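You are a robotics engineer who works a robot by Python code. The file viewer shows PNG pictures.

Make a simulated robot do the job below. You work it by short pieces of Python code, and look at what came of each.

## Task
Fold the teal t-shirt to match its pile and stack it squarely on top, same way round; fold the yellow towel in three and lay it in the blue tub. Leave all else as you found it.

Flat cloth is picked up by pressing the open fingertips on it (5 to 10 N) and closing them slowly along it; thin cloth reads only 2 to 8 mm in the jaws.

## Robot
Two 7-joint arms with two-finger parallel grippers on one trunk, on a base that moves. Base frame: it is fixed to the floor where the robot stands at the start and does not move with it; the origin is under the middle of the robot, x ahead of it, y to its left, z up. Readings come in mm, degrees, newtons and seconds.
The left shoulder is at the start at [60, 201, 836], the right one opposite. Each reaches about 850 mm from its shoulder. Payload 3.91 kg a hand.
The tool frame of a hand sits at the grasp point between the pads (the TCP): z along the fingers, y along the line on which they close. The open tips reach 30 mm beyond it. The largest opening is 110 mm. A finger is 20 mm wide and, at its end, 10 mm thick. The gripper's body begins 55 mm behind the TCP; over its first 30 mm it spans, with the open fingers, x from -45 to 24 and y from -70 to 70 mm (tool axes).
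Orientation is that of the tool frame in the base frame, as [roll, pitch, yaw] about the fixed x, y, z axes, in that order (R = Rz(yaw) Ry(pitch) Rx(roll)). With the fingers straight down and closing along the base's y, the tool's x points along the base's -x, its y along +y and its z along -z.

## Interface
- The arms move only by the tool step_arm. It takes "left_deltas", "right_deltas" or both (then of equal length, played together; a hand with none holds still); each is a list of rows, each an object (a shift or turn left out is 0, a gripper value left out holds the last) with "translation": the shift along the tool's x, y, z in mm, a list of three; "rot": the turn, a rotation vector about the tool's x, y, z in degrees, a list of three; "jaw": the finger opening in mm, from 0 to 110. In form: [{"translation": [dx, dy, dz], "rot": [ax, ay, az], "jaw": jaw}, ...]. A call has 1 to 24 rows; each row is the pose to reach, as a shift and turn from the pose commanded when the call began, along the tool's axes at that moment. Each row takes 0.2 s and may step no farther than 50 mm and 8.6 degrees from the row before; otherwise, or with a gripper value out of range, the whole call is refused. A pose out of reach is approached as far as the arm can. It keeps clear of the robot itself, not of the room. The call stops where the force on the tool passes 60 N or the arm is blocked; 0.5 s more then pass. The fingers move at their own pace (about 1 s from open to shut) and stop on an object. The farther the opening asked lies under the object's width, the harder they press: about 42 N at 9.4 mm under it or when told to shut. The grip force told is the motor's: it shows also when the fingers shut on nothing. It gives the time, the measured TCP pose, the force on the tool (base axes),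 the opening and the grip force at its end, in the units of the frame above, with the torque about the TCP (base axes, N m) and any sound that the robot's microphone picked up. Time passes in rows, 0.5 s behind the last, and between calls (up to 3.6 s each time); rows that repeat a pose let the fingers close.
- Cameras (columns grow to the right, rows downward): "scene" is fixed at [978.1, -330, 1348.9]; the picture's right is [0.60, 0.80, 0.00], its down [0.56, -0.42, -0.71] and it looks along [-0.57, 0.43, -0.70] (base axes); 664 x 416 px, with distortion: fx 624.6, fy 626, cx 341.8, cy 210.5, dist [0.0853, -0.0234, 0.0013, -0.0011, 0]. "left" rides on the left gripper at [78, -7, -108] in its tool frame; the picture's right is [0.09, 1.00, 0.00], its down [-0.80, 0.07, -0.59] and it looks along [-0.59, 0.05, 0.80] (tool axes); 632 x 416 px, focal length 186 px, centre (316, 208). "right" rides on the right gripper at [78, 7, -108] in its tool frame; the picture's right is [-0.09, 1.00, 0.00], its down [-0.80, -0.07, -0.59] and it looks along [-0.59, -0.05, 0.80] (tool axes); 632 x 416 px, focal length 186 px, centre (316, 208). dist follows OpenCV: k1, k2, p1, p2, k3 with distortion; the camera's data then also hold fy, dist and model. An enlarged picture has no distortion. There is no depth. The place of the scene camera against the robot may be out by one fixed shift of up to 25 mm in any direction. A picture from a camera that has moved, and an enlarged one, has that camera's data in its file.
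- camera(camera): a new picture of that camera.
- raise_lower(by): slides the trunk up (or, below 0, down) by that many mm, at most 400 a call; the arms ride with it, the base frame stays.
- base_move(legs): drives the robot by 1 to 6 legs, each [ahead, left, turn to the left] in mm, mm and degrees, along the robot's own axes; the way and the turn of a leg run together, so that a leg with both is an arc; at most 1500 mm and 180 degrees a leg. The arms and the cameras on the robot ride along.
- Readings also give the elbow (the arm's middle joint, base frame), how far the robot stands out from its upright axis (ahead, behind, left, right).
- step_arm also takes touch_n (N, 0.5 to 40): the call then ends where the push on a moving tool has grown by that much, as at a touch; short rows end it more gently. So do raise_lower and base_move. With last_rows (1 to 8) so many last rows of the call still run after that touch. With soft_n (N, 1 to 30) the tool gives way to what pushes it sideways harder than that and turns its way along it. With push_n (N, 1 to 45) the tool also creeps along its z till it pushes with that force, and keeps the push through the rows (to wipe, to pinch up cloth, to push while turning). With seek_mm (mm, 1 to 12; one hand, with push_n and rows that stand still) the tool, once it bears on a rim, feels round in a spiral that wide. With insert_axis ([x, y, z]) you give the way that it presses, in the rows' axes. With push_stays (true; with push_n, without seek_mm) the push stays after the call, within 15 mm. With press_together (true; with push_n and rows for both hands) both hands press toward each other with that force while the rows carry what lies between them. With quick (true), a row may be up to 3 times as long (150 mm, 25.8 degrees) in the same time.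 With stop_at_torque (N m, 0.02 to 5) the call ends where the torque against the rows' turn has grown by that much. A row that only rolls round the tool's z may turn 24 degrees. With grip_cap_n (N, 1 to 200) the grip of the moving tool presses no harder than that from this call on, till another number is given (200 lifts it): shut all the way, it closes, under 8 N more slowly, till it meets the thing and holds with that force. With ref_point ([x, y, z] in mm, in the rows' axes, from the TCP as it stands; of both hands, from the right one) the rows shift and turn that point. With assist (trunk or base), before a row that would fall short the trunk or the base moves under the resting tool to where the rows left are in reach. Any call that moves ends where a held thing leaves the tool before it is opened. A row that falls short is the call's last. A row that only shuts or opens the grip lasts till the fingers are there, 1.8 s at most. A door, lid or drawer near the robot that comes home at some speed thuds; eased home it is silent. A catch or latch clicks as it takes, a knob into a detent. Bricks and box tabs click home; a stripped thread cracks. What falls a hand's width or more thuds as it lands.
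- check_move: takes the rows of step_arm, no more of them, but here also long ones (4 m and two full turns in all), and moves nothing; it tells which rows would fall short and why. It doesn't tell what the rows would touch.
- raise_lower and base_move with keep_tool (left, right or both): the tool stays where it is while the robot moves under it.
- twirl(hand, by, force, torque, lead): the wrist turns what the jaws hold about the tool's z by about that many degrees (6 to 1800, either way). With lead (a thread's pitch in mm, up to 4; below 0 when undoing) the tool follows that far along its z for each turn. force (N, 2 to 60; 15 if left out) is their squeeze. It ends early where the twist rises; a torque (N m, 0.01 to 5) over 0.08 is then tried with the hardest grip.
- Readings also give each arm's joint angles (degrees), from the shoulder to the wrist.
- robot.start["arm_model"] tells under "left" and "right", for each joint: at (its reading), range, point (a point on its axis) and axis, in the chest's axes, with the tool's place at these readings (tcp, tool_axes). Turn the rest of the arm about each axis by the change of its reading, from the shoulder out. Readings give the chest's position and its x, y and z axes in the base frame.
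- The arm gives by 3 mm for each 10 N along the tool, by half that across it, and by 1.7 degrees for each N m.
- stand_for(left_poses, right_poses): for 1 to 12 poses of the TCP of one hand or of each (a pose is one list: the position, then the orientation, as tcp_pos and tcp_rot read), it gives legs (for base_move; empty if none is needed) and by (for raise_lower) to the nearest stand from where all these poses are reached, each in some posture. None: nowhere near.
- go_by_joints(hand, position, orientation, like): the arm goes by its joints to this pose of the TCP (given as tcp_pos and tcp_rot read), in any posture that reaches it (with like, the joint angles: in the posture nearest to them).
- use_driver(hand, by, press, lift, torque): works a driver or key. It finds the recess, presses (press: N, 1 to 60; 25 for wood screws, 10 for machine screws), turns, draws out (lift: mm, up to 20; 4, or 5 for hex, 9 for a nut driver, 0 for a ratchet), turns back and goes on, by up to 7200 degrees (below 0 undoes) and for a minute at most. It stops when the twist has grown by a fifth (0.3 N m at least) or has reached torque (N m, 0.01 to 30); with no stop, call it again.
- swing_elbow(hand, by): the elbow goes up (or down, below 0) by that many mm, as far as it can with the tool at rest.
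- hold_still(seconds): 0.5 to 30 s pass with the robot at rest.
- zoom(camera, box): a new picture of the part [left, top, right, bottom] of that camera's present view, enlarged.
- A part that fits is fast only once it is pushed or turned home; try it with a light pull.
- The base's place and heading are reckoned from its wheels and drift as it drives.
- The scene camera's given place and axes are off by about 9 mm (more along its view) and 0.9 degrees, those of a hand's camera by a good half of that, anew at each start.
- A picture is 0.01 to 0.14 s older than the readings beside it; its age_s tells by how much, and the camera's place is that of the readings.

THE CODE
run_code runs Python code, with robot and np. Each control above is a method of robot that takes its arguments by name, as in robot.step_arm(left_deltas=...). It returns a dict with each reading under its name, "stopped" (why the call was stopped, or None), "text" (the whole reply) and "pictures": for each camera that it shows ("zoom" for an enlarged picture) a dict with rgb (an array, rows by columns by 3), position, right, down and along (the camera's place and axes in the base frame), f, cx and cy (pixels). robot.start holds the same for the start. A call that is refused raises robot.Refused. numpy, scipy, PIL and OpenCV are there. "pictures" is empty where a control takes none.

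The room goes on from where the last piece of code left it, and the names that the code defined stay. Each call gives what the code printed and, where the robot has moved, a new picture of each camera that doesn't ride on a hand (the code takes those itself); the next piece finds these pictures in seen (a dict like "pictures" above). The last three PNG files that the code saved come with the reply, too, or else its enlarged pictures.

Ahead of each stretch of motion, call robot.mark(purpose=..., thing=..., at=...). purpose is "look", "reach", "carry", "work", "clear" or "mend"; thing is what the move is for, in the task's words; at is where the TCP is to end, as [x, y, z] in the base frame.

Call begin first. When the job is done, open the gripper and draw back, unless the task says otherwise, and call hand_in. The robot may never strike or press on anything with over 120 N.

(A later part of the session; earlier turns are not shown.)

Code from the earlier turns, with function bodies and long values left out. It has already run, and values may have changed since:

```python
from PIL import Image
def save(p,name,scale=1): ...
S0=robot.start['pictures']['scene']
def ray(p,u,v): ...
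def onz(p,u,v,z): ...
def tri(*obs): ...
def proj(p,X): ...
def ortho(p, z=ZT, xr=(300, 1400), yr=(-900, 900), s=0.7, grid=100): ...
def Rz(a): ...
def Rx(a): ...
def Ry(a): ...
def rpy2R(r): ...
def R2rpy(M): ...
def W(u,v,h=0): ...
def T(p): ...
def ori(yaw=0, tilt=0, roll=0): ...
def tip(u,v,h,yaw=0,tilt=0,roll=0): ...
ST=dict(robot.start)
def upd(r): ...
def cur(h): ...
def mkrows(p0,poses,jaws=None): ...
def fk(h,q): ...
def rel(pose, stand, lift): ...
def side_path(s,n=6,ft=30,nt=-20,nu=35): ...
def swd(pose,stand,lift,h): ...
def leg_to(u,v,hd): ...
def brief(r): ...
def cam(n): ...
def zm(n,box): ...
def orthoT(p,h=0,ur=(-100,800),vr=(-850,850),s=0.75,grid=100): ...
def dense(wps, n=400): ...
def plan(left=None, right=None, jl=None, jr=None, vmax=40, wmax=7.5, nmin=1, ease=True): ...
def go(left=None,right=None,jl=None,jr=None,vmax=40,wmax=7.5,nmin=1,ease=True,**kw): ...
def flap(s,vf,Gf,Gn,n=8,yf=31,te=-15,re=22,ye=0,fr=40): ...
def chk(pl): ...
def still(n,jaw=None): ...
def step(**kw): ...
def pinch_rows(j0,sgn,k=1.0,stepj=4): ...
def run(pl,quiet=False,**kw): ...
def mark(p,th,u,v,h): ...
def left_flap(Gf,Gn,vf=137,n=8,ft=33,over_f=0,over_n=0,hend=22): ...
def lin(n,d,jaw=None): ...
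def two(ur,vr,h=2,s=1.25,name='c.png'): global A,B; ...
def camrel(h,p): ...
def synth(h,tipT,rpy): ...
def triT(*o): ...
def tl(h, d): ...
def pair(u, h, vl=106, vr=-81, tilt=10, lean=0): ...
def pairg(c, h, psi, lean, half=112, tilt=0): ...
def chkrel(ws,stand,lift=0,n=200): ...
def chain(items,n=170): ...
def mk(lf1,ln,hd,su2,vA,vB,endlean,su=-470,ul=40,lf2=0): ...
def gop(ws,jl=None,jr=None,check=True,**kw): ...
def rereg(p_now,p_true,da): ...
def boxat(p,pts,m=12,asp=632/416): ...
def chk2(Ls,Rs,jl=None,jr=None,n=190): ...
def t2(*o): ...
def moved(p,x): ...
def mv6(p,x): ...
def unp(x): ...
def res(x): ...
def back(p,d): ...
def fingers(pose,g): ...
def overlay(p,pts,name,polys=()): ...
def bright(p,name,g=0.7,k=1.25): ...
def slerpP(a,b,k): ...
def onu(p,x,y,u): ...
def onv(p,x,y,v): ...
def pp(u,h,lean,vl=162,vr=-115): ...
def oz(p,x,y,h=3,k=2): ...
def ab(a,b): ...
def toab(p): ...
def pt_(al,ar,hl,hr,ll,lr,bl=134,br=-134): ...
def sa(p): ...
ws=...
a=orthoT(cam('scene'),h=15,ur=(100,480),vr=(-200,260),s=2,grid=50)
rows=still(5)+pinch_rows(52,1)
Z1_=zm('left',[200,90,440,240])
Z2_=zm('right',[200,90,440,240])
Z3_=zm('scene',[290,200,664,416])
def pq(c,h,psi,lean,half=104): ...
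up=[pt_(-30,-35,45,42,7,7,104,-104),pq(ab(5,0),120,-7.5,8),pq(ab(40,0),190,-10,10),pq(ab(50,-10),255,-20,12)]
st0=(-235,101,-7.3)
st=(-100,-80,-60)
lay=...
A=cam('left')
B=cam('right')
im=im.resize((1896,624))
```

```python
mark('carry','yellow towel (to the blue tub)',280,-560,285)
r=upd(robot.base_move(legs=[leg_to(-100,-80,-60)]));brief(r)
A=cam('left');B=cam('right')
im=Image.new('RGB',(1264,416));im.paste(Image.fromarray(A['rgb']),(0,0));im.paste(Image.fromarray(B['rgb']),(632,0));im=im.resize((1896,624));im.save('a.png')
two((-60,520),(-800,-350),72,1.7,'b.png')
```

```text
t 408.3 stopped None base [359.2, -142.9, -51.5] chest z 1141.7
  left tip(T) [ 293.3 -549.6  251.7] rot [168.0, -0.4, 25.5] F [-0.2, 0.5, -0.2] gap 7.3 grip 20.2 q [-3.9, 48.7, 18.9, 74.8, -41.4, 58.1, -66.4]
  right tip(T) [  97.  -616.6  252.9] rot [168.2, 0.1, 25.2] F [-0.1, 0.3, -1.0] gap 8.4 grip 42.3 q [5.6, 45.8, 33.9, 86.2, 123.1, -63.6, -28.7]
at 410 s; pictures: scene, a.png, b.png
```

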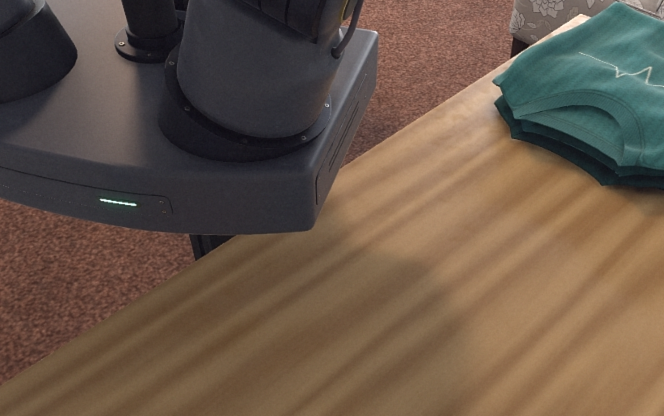

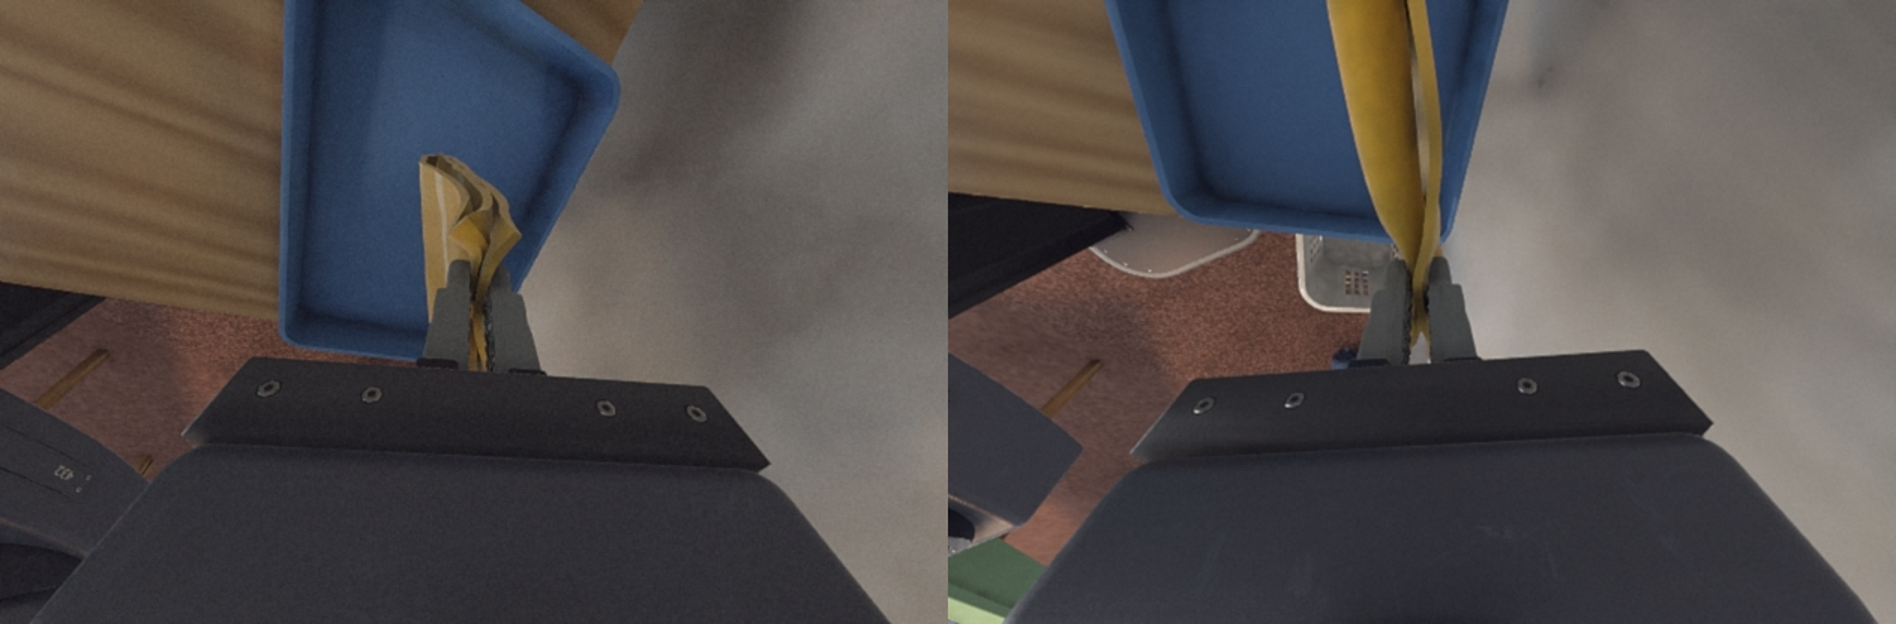

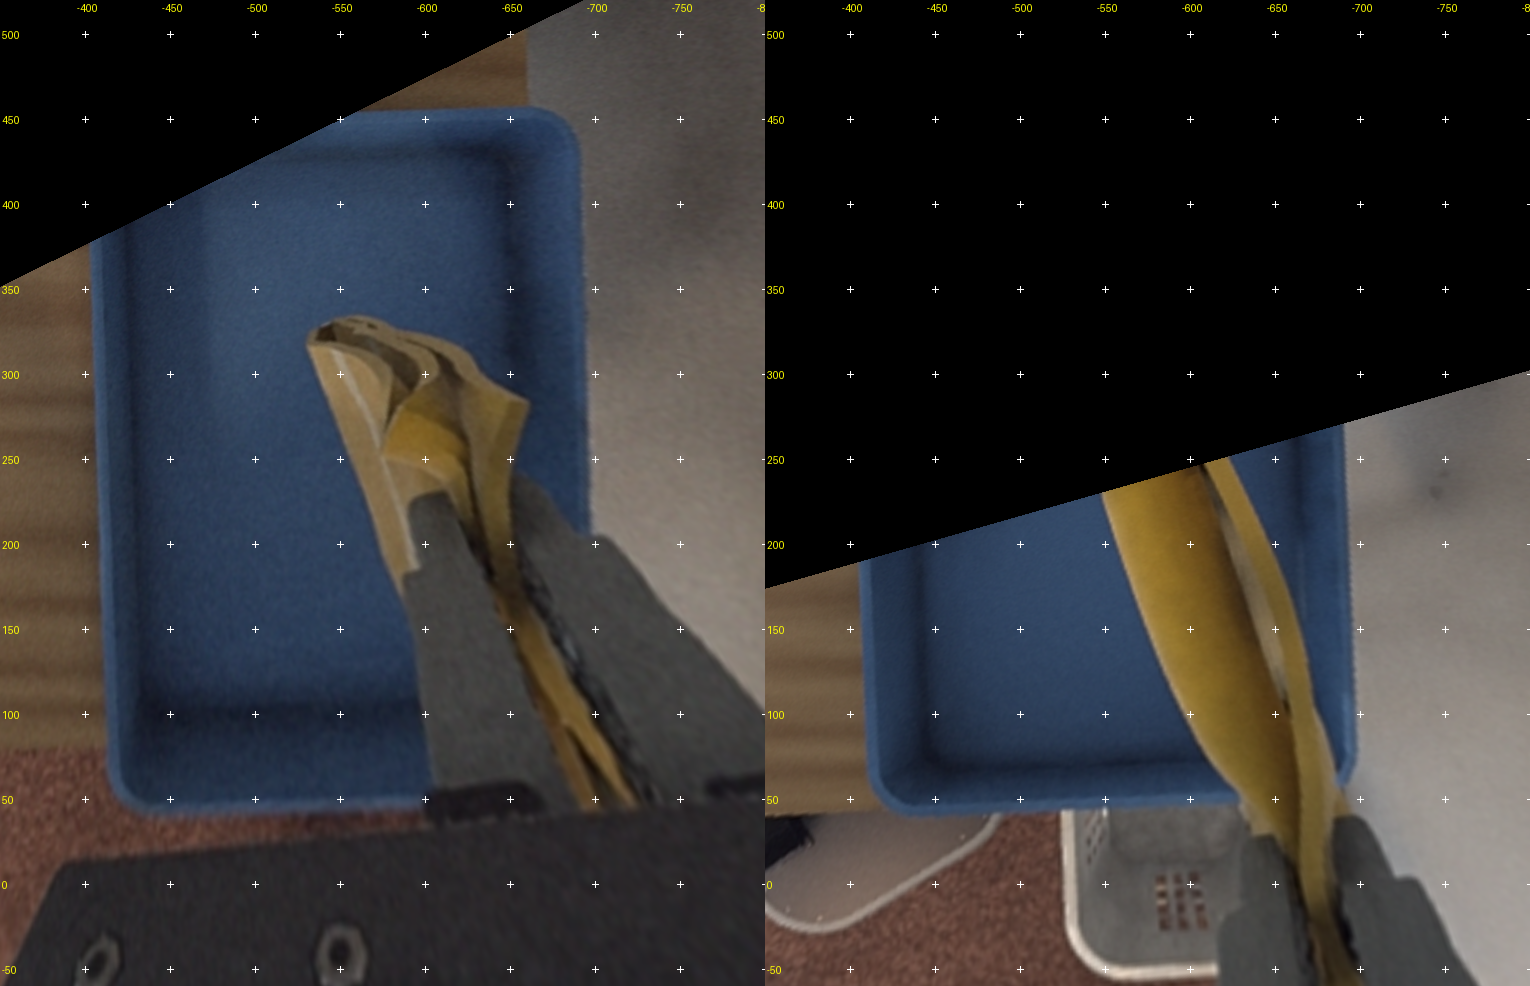

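```python
ps=-88.6
d1=[pq((240,-632),225,-86,14),pq((246,-646),156,ps,14)]
d2=[pq((247,-612),135,ps,17),pq((248,-570),100,ps,20),pq((249,-532),60,ps,23),pq((249,-514),34,ps,24)]
pl=plan([a for a,b in d1+d2],[b for a,b in d1+d2]);t=chk(pl);print(t)
if t.startswith('every'):
    mark('carry','yellow towel (into the blue tub)',353,-502,61)
    r=gop(d1,vmax=25);print(T(ST['left_elbow']))
    A=cam('left');B=cam('right')
    im=Image.new('RGB',(1264,416));im.paste(Image.fromarray(A['rgb']),(0,0));im.paste(Image.fromarray(B['rgb']),(632,0));im=im.resize((1896,624));im.save('a.png')
    two((-60,520),(-800,-350),3,1.7,'b.png')
```

```text
every row is in reach
NOTE ['stops so far: 1']
t 413.8 stopped None base [359.2, -142.9, -51.4] chest z 1141.6
  left tip(T) [ 350.  -644.3  157.1] rot [166.1, 0.0, 8.4] F [-0.4, 0.4, -0.5] gap 7.3 grip 19.8 q [-0.4, 74.0, 22.6, 40.3, -41.3, 61.3, -98.4]
  right tip(T) [ 142.1 -648.5  155.3] rot [166.0, -0.3, 8.3] F [0.2, -0.1, -0.7] gap 8.4 grip 41.4 q [-0.7, 61.9, 24.9, 74.4, 116.2, -58.9, -8.9]
[ 298.56861972 -286.75909029  467.        ]
at 414 s; pictures: scene, a.png, b.png
```

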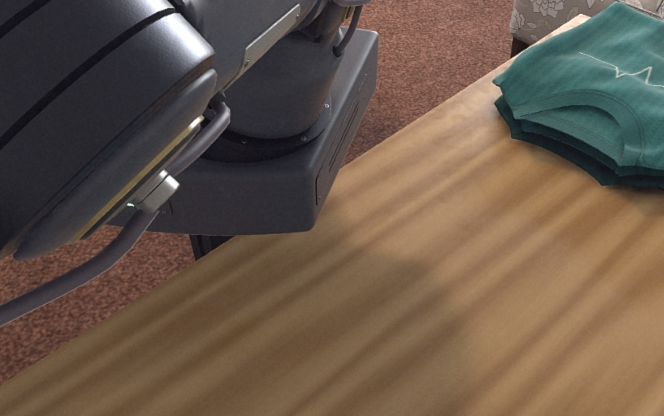

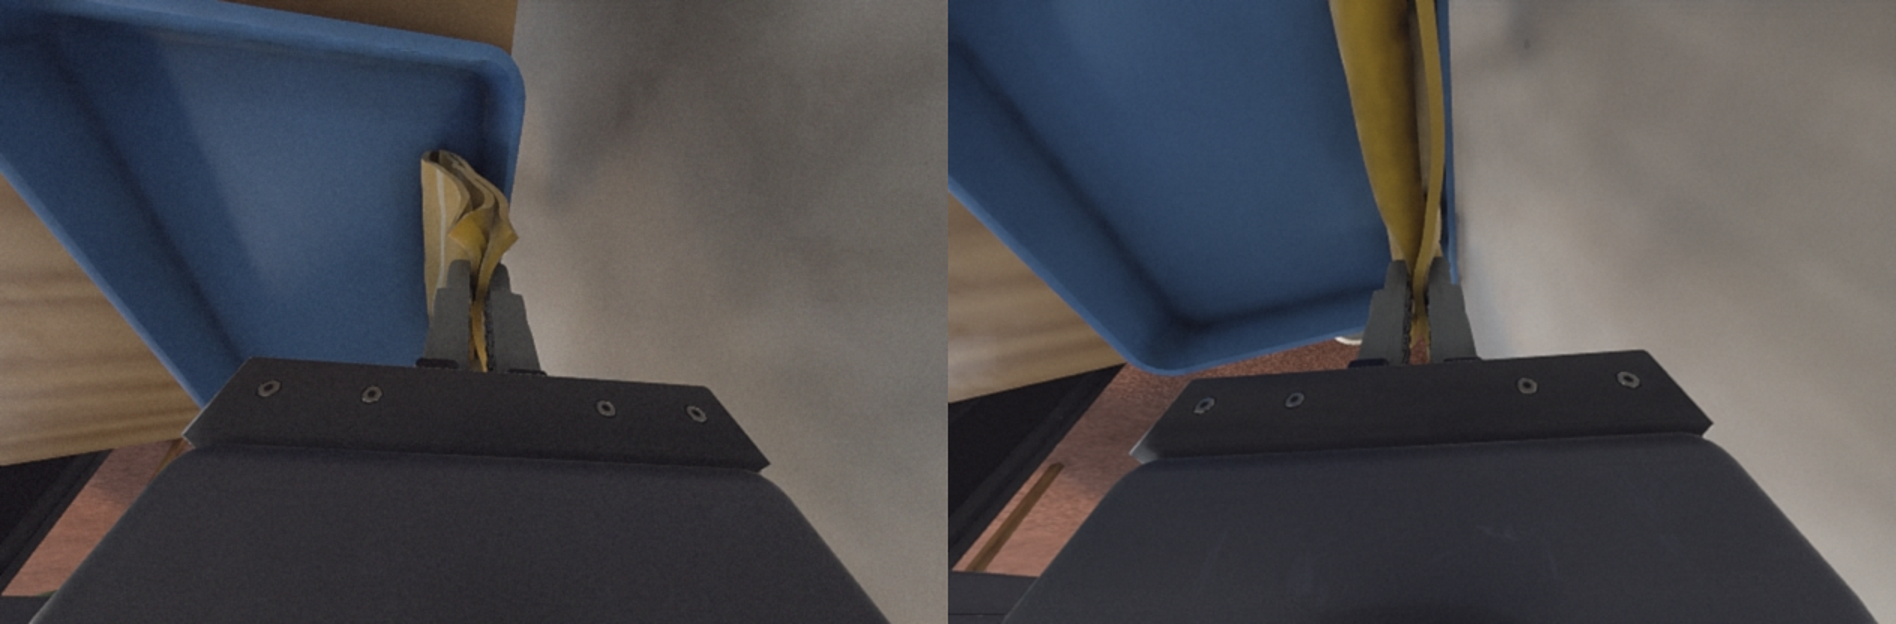

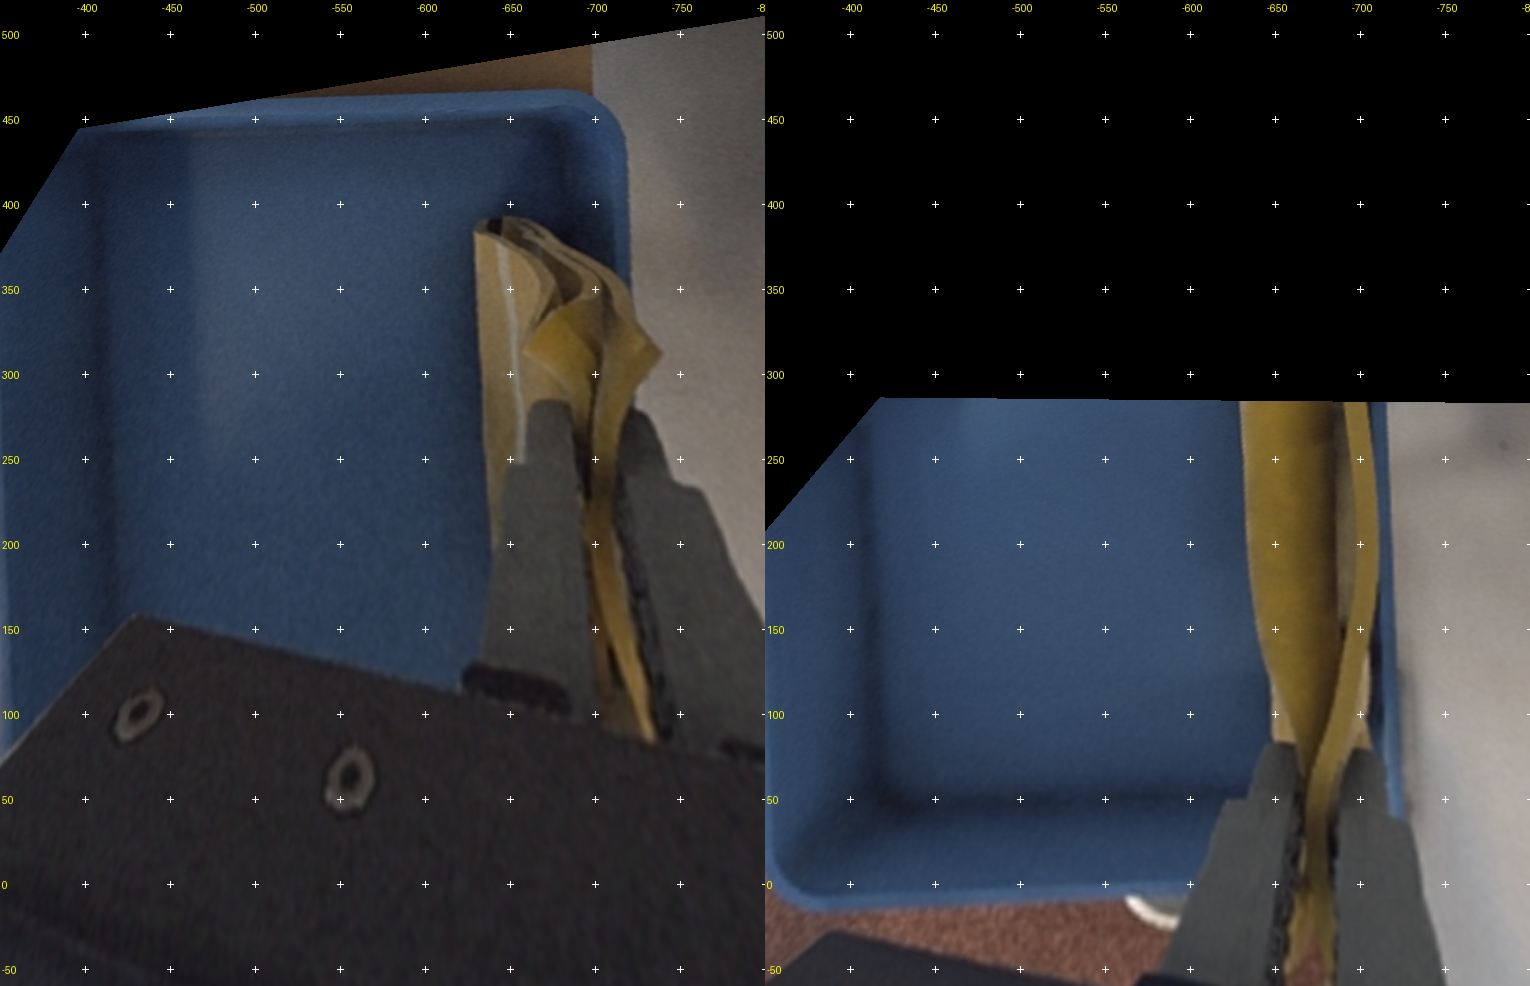

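```python
d2=[pq((247,-615),135,ps,17),pq((248,-572),100,ps,20),pq((249,-533),62,ps,23),pq((249,-515),35,ps,24)]
mark('carry','yellow towel (into the blue tub)',353,-502,62)
r=gop(d2,vmax=18)
A=cam('left');B=cam('right')
im=Image.new('RGB',(1264,416));im.paste(Image.fromarray(A['rgb']),(0,0));im.paste(Image.fromarray(B['rgb']),(632,0));im=im.resize((1896,624));im.save('a.png')
two((-60,520),(-800,-350),12,1.7,'b.png')
```

```text
NOTE ['stops so far: 1']
t 417.5 stopped None base [359.2, -142.9, -51.4] chest z 1141.6
  left tip(T) [ 353.7 -511.8   35. ] rot [156.0, 0.0, 7.8] F [-0.5, -0.1, -0.1] gap 7.6 grip 20.7 q [12.4, 64.0, 9.1, 85.4, -52.8, 14.4, -84.4]
  right tip(T) [ 145.1 -517.7   35.4] rot [156.1, 0.3, 7.9] F [0.3, 0.4, -0.3] gap 8.1 grip 41.1 q [-16.9, 72.9, 11.3, 93.9, 90.6, -47.3, 39.2]
at 418 s; pictures: scene, a.png, b.png
```

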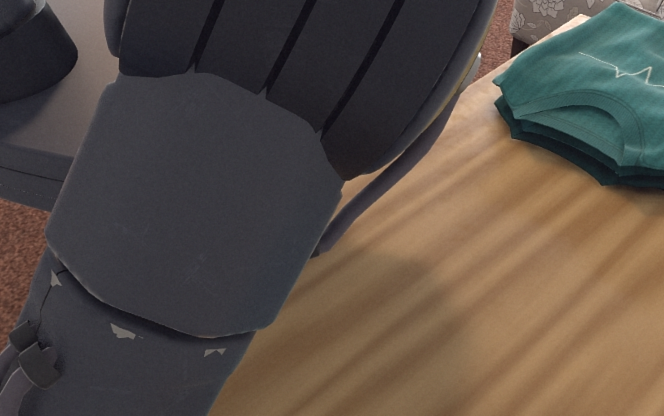

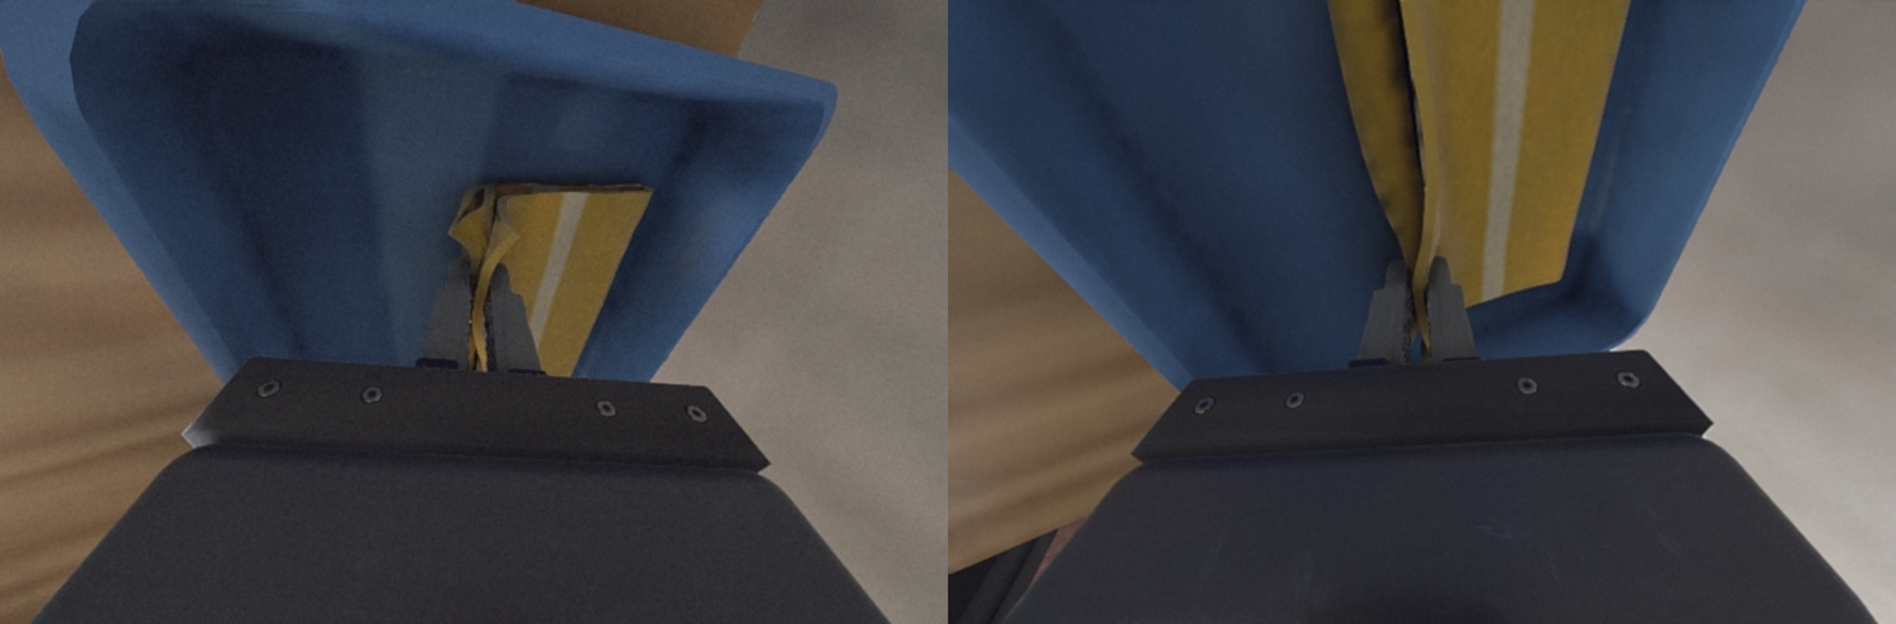

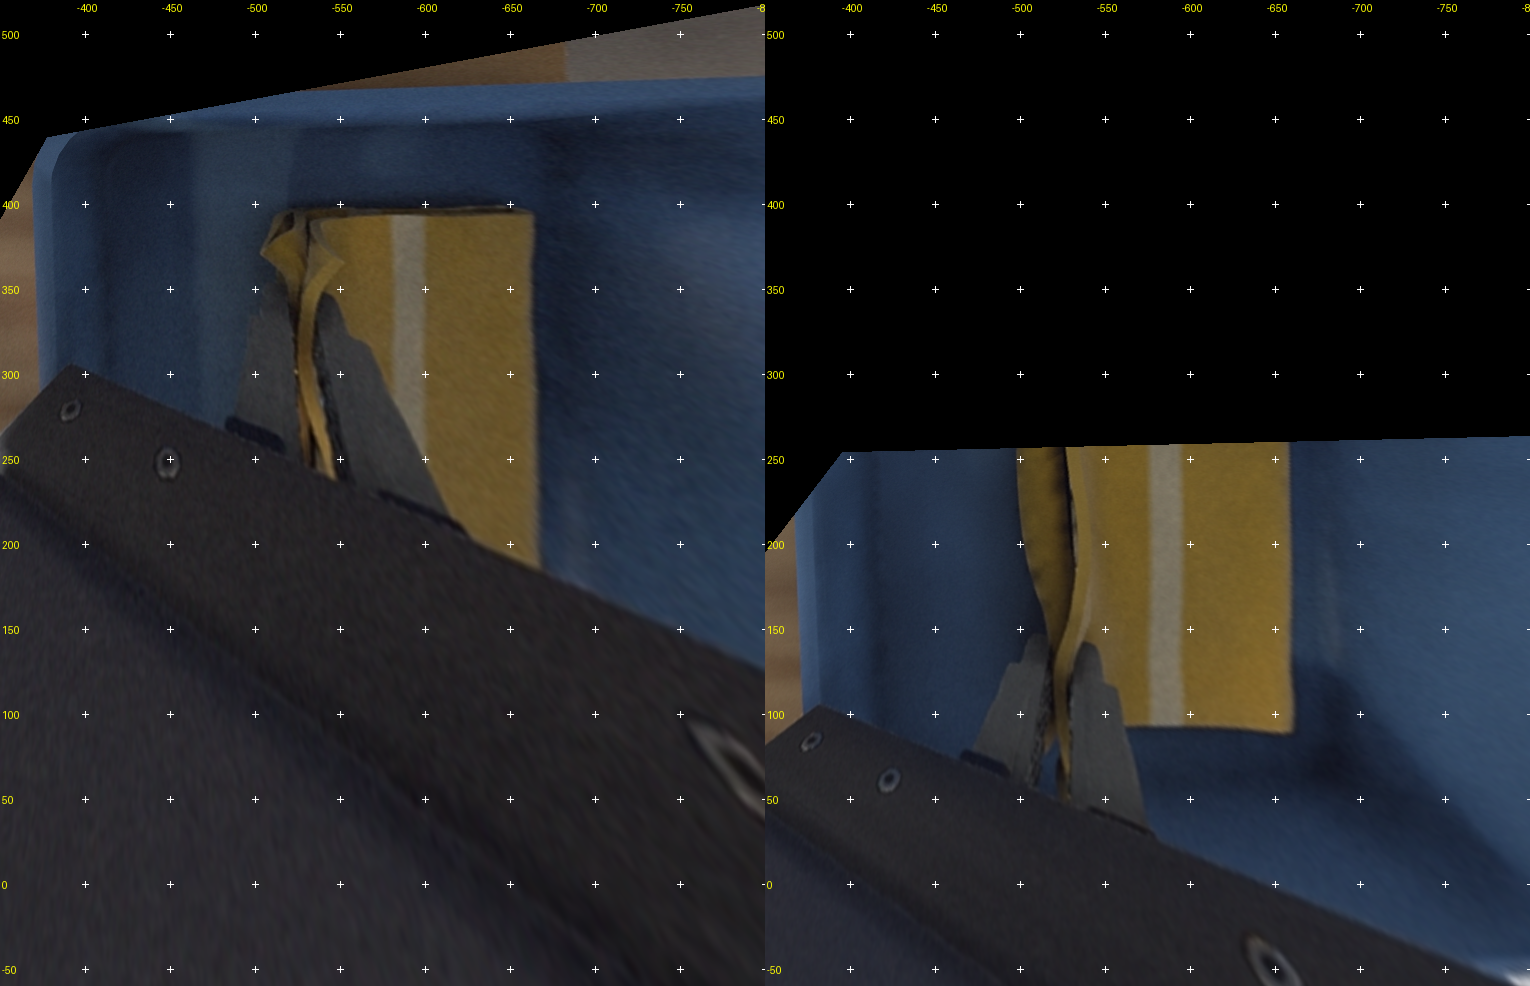

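```python
ws=[pq((249,-513),39,ps,24),pq((249,-506),43,ps,22),pq((248,-492),44,ps,16),pq((248,-481),52,ps,10)]
mark('clear','yellow towel (let go in the blue tub)',352,-480,250)
r=gop(ws,jl=[24,44,56,56],jr=[24,44,56,56],nmin=8,vmax=15,quiet=True)
r=gop([pq((248,-482),115,ps,8),pq((246,-485),220,ps,8)],jl=56,jr=56)
A=cam('left');B=cam('right')
im=Image.new('RGB',(1264,416));im.paste(Image.fromarray(A['rgb']),(0,0));im.paste(Image.fromarray(B['rgb']),(632,0));im=im.resize((1896,624));im.save('a.png')
two((-60,520),(-800,-350),14,1.7,'b.png')
Z1_=zm('left',boxat(A,[(90,-470,10),(90,-670,10),(405,-470,10),(405,-670,10)]));bright(Z1_,'c.png',0.75,1.2)
```

```text
NOTE ['stops so far: 1']
NOTE ['stops so far: 1']
t 421.7 stopped None base [359.2, -142.9, -51.4] chest z 1142.2
  left tip(T) [ 349.6 -483.   220.1] rot [172.1, 0.1, 8.1] F [0.2, 0.6, -0.3] gap 55.6 grip 0.1 q [9.4, 45.6, 22.2, 81.1, -39.6, 56.7, -92.7]
  right tip(T) [ 142.2 -486.9  220.2] rot [171.8, 0.1, 8.2] F [-0.8, 0.6, -0.9] gap 55.6 grip 0.1 q [-8.1, 50.8, 32.8, 93.9, 123.1, -64.4, 7.7]
at 422 s; pictures: scene, a.png, b.png, c.png
```

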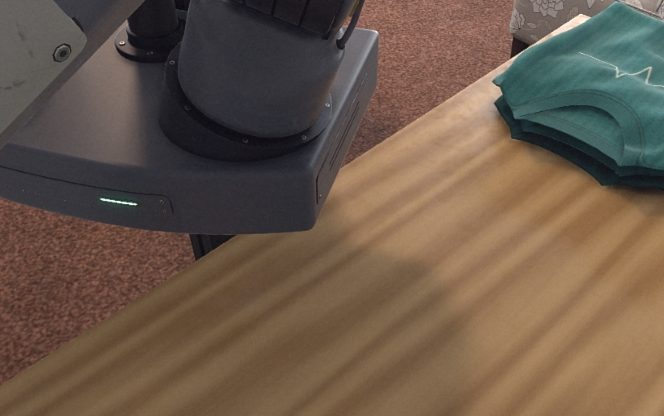

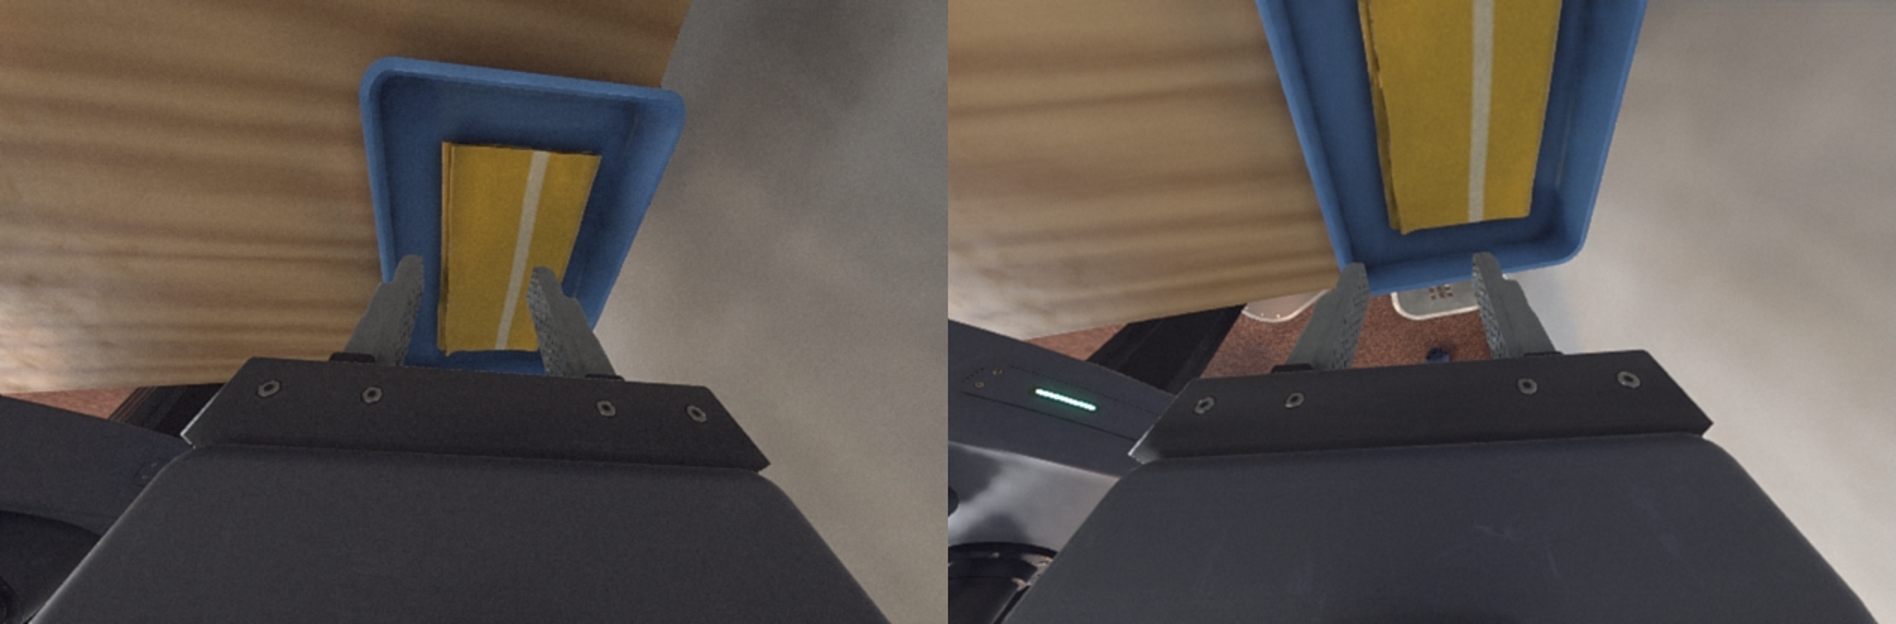

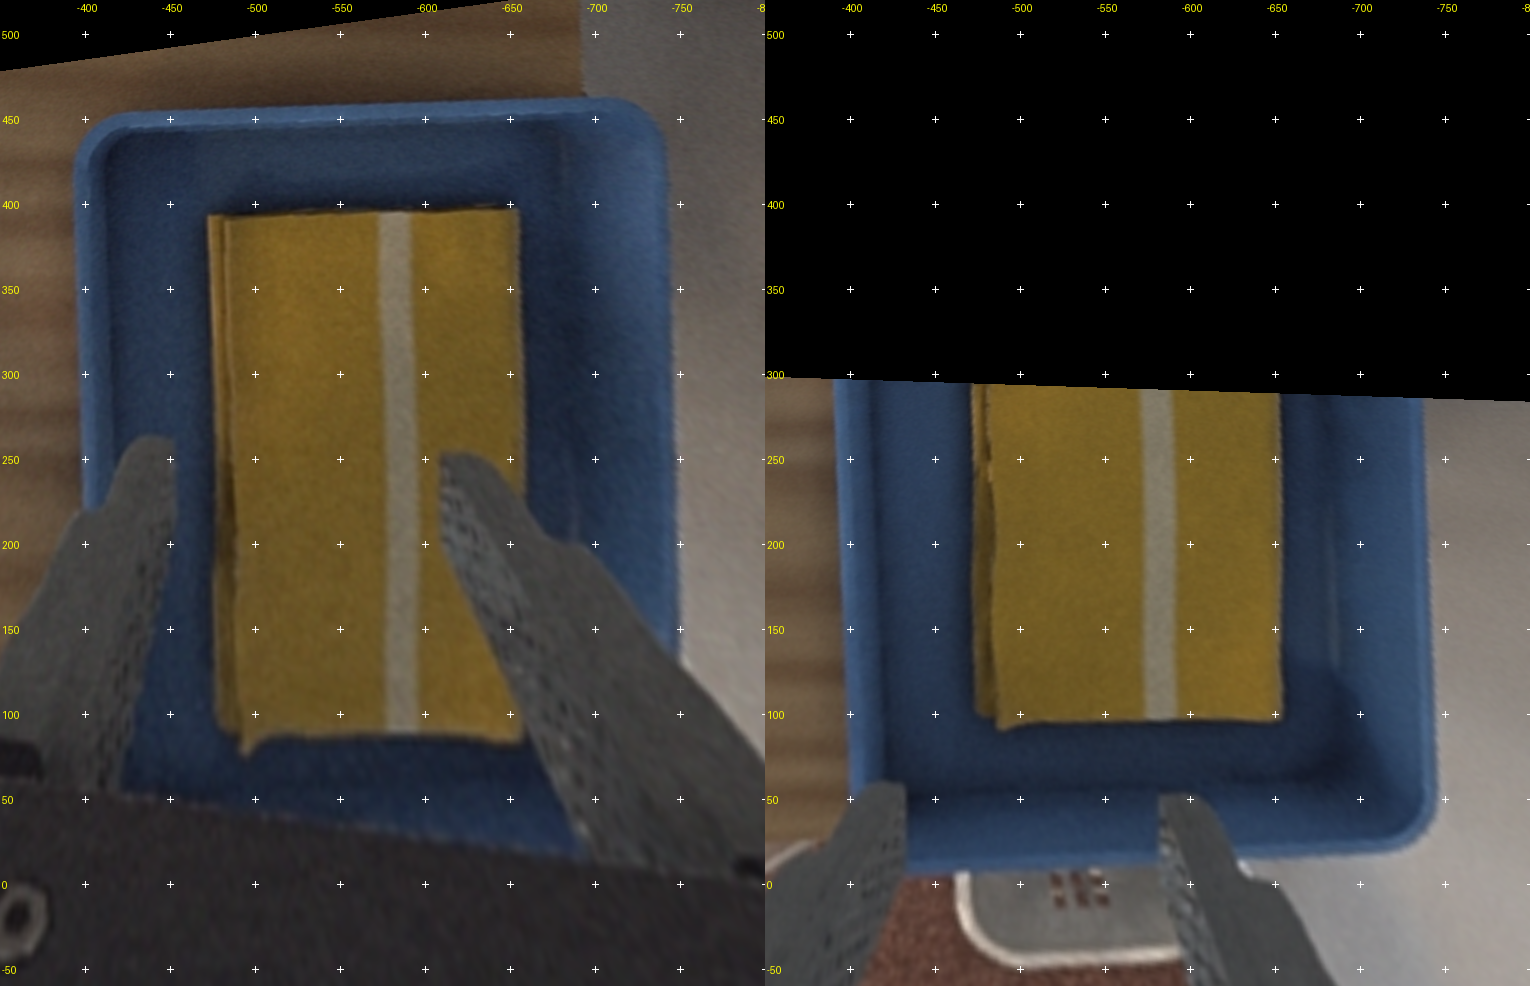

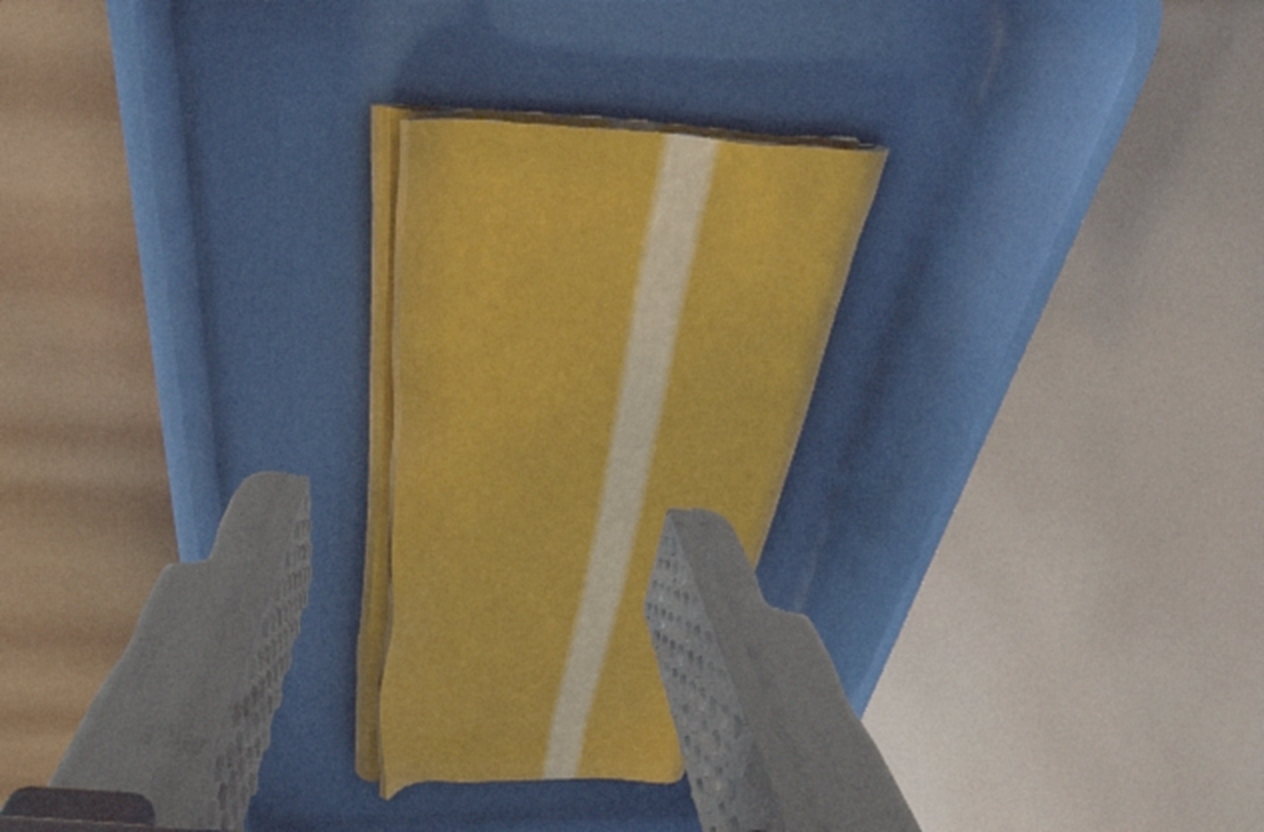

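```python
Z3_=zm('scene',[470,0,664,200]);bright(Z3_,'a.png',0.8,1.15)
S=cam('scene');s0=S0['rgb'] if isinstance(S0,dict) and 'rgb' in S0 else S0['scene']['rgb']
im=Image.new('RGB',(1600,800));im.paste(Image.fromarray(s0[0:200,464:664]).resize((800,800),Image.LANCZOS),(0,0));im.paste(Image.fromarray(S['rgb'][0:200,464:664]).resize((800,800),Image.LANCZOS),(800,0));im.save('b.png')
two((-60,520),(-800,-350),72,1.3,'c.png');print(T(ST['left_elbow']))
```

```text
[ 327.86671819 -167.38312359  588.        ]
at 422 s; pictures: a.png, b.png, c.png
```

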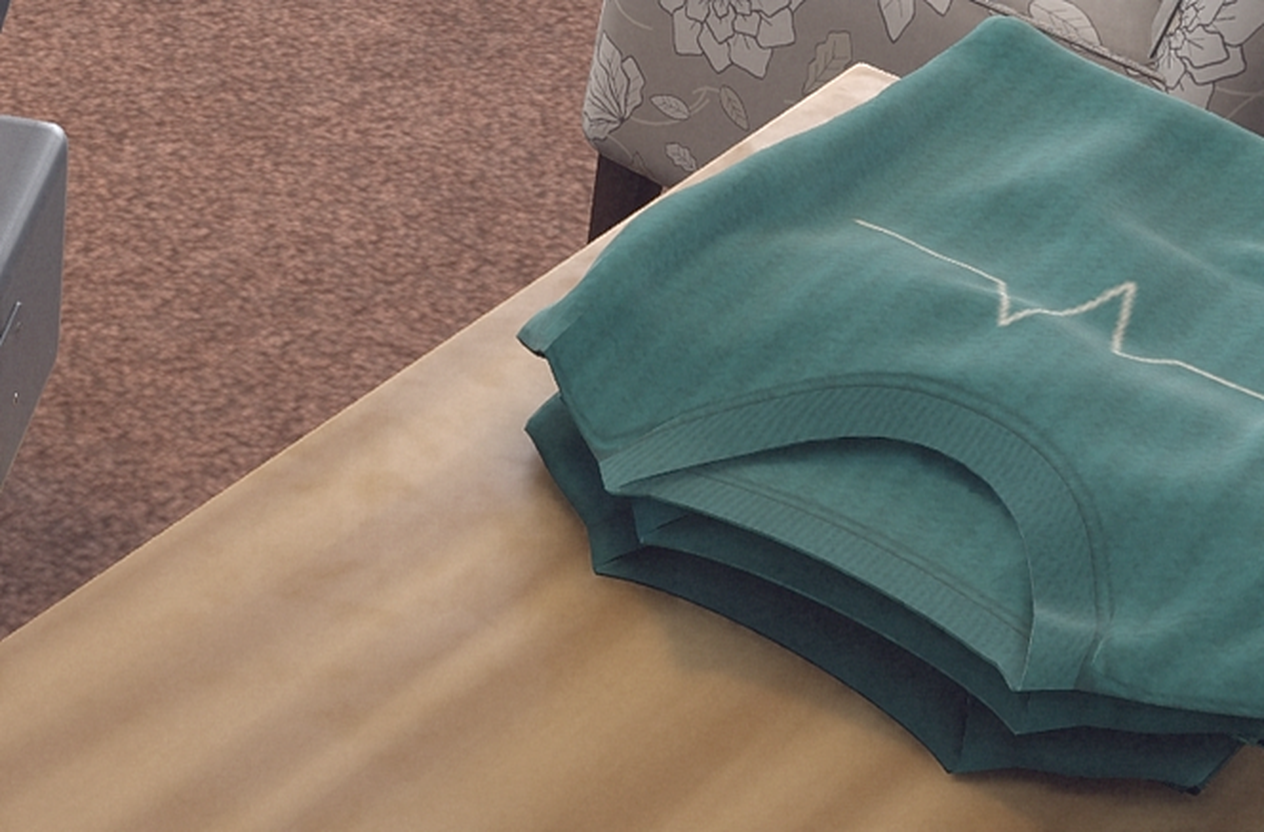

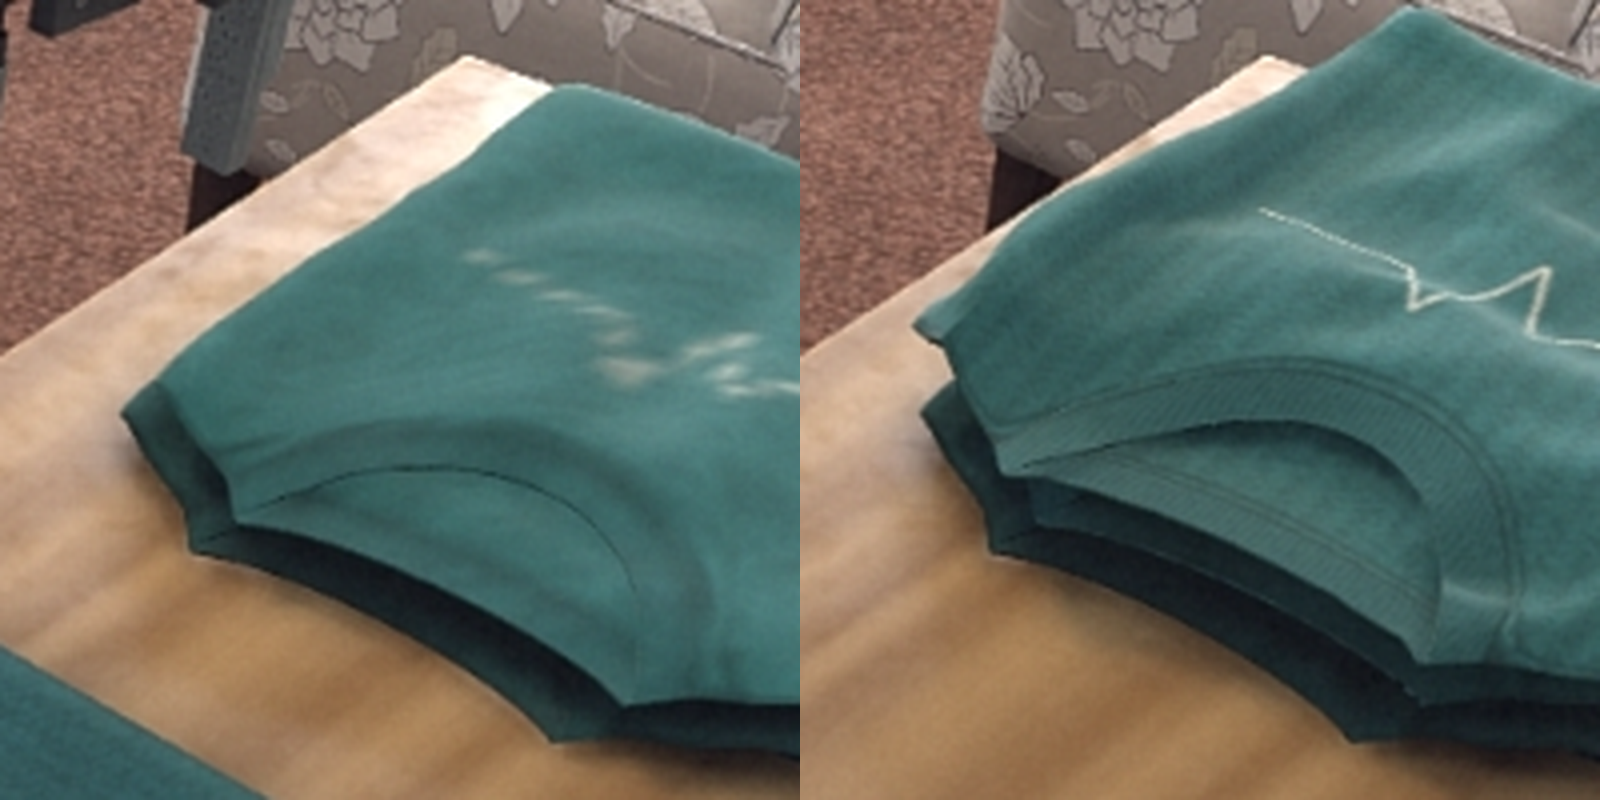

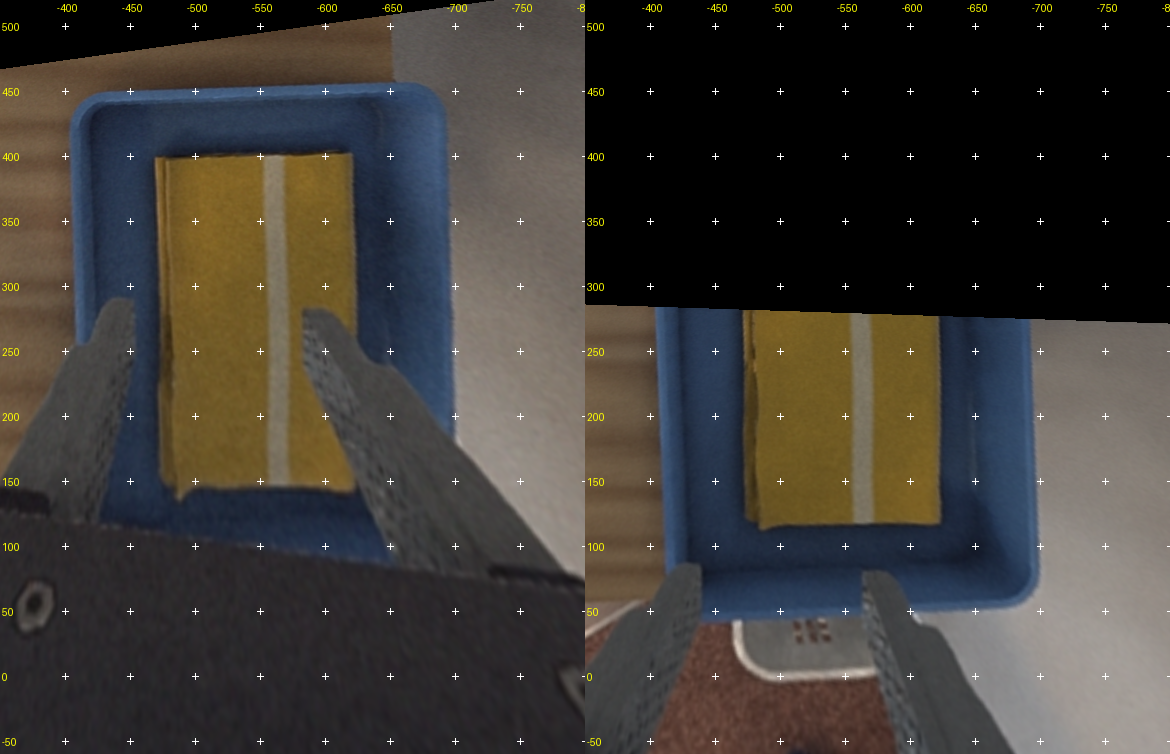

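```python
mark('clear','yellow towel and blue tub',255,-330,250)
r=upd(robot.base_move(legs=[[-180,0,0]]));brief(r)
A=cam('left');save(A,'a.png',2)
```

```text
t 423.3 stopped None base [247.9, 7.0, -51.5] chest z 1142.2
  left tip(T) [ 255.5 -326.2  217.8] rot [172.2, 0.1, 8.2] F [0.9, 0.1, -0.9] gap 55.6 grip 0.0 q [9.3, 45.9, 22.1, 80.8, -39.7, 56.7, -92.8]
  right tip(T) [  48.  -330.8  218.3] rot [171.9, 0.2, 8.3] F [0.1, -0.1, -0.1] gap 55.6 grip 0.1 q [-8.0, 51.0, 32.7, 93.7, 123.0, -64.4, 7.6]
at 423 s; pictures: scene, a.png
```

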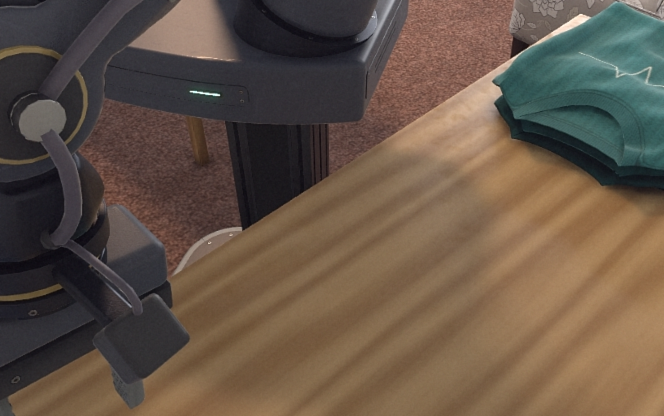

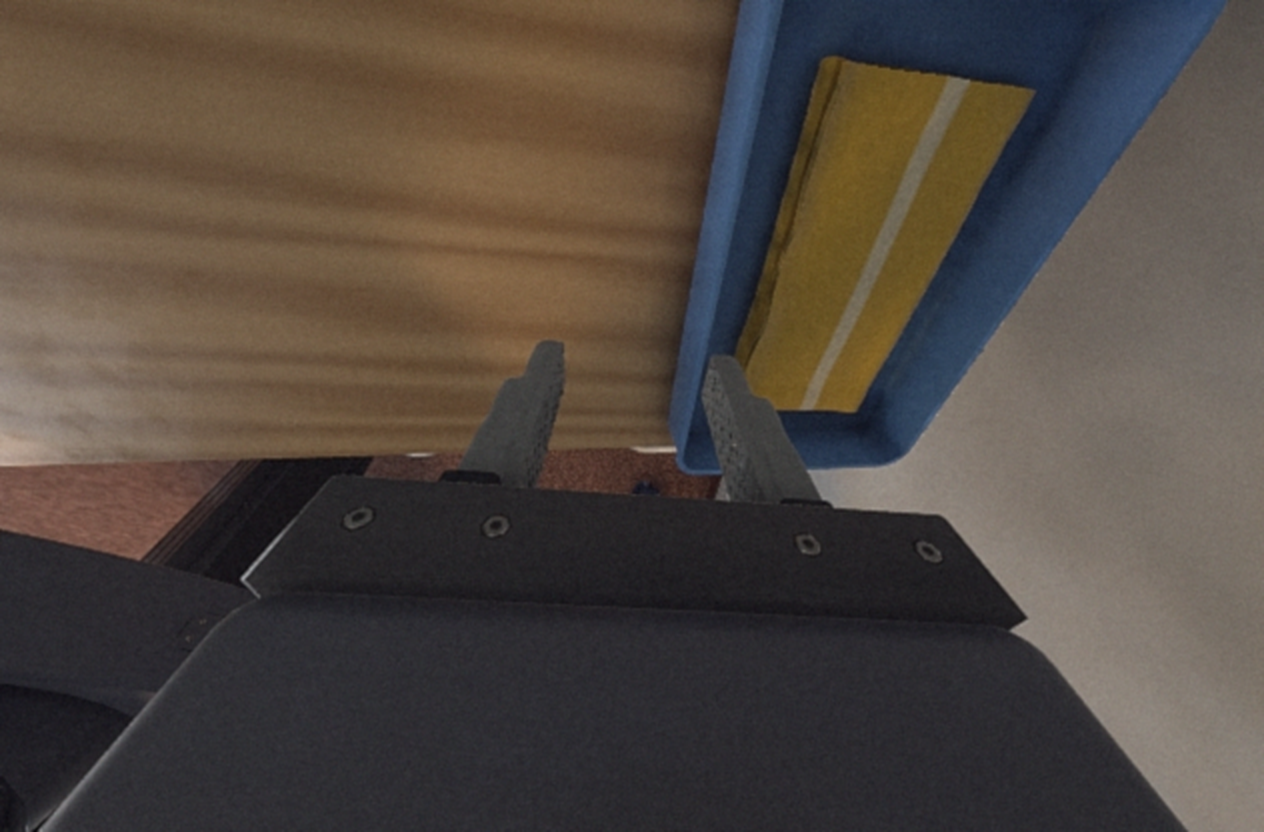

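Request:
hand_in()

```text
Handed in.
```

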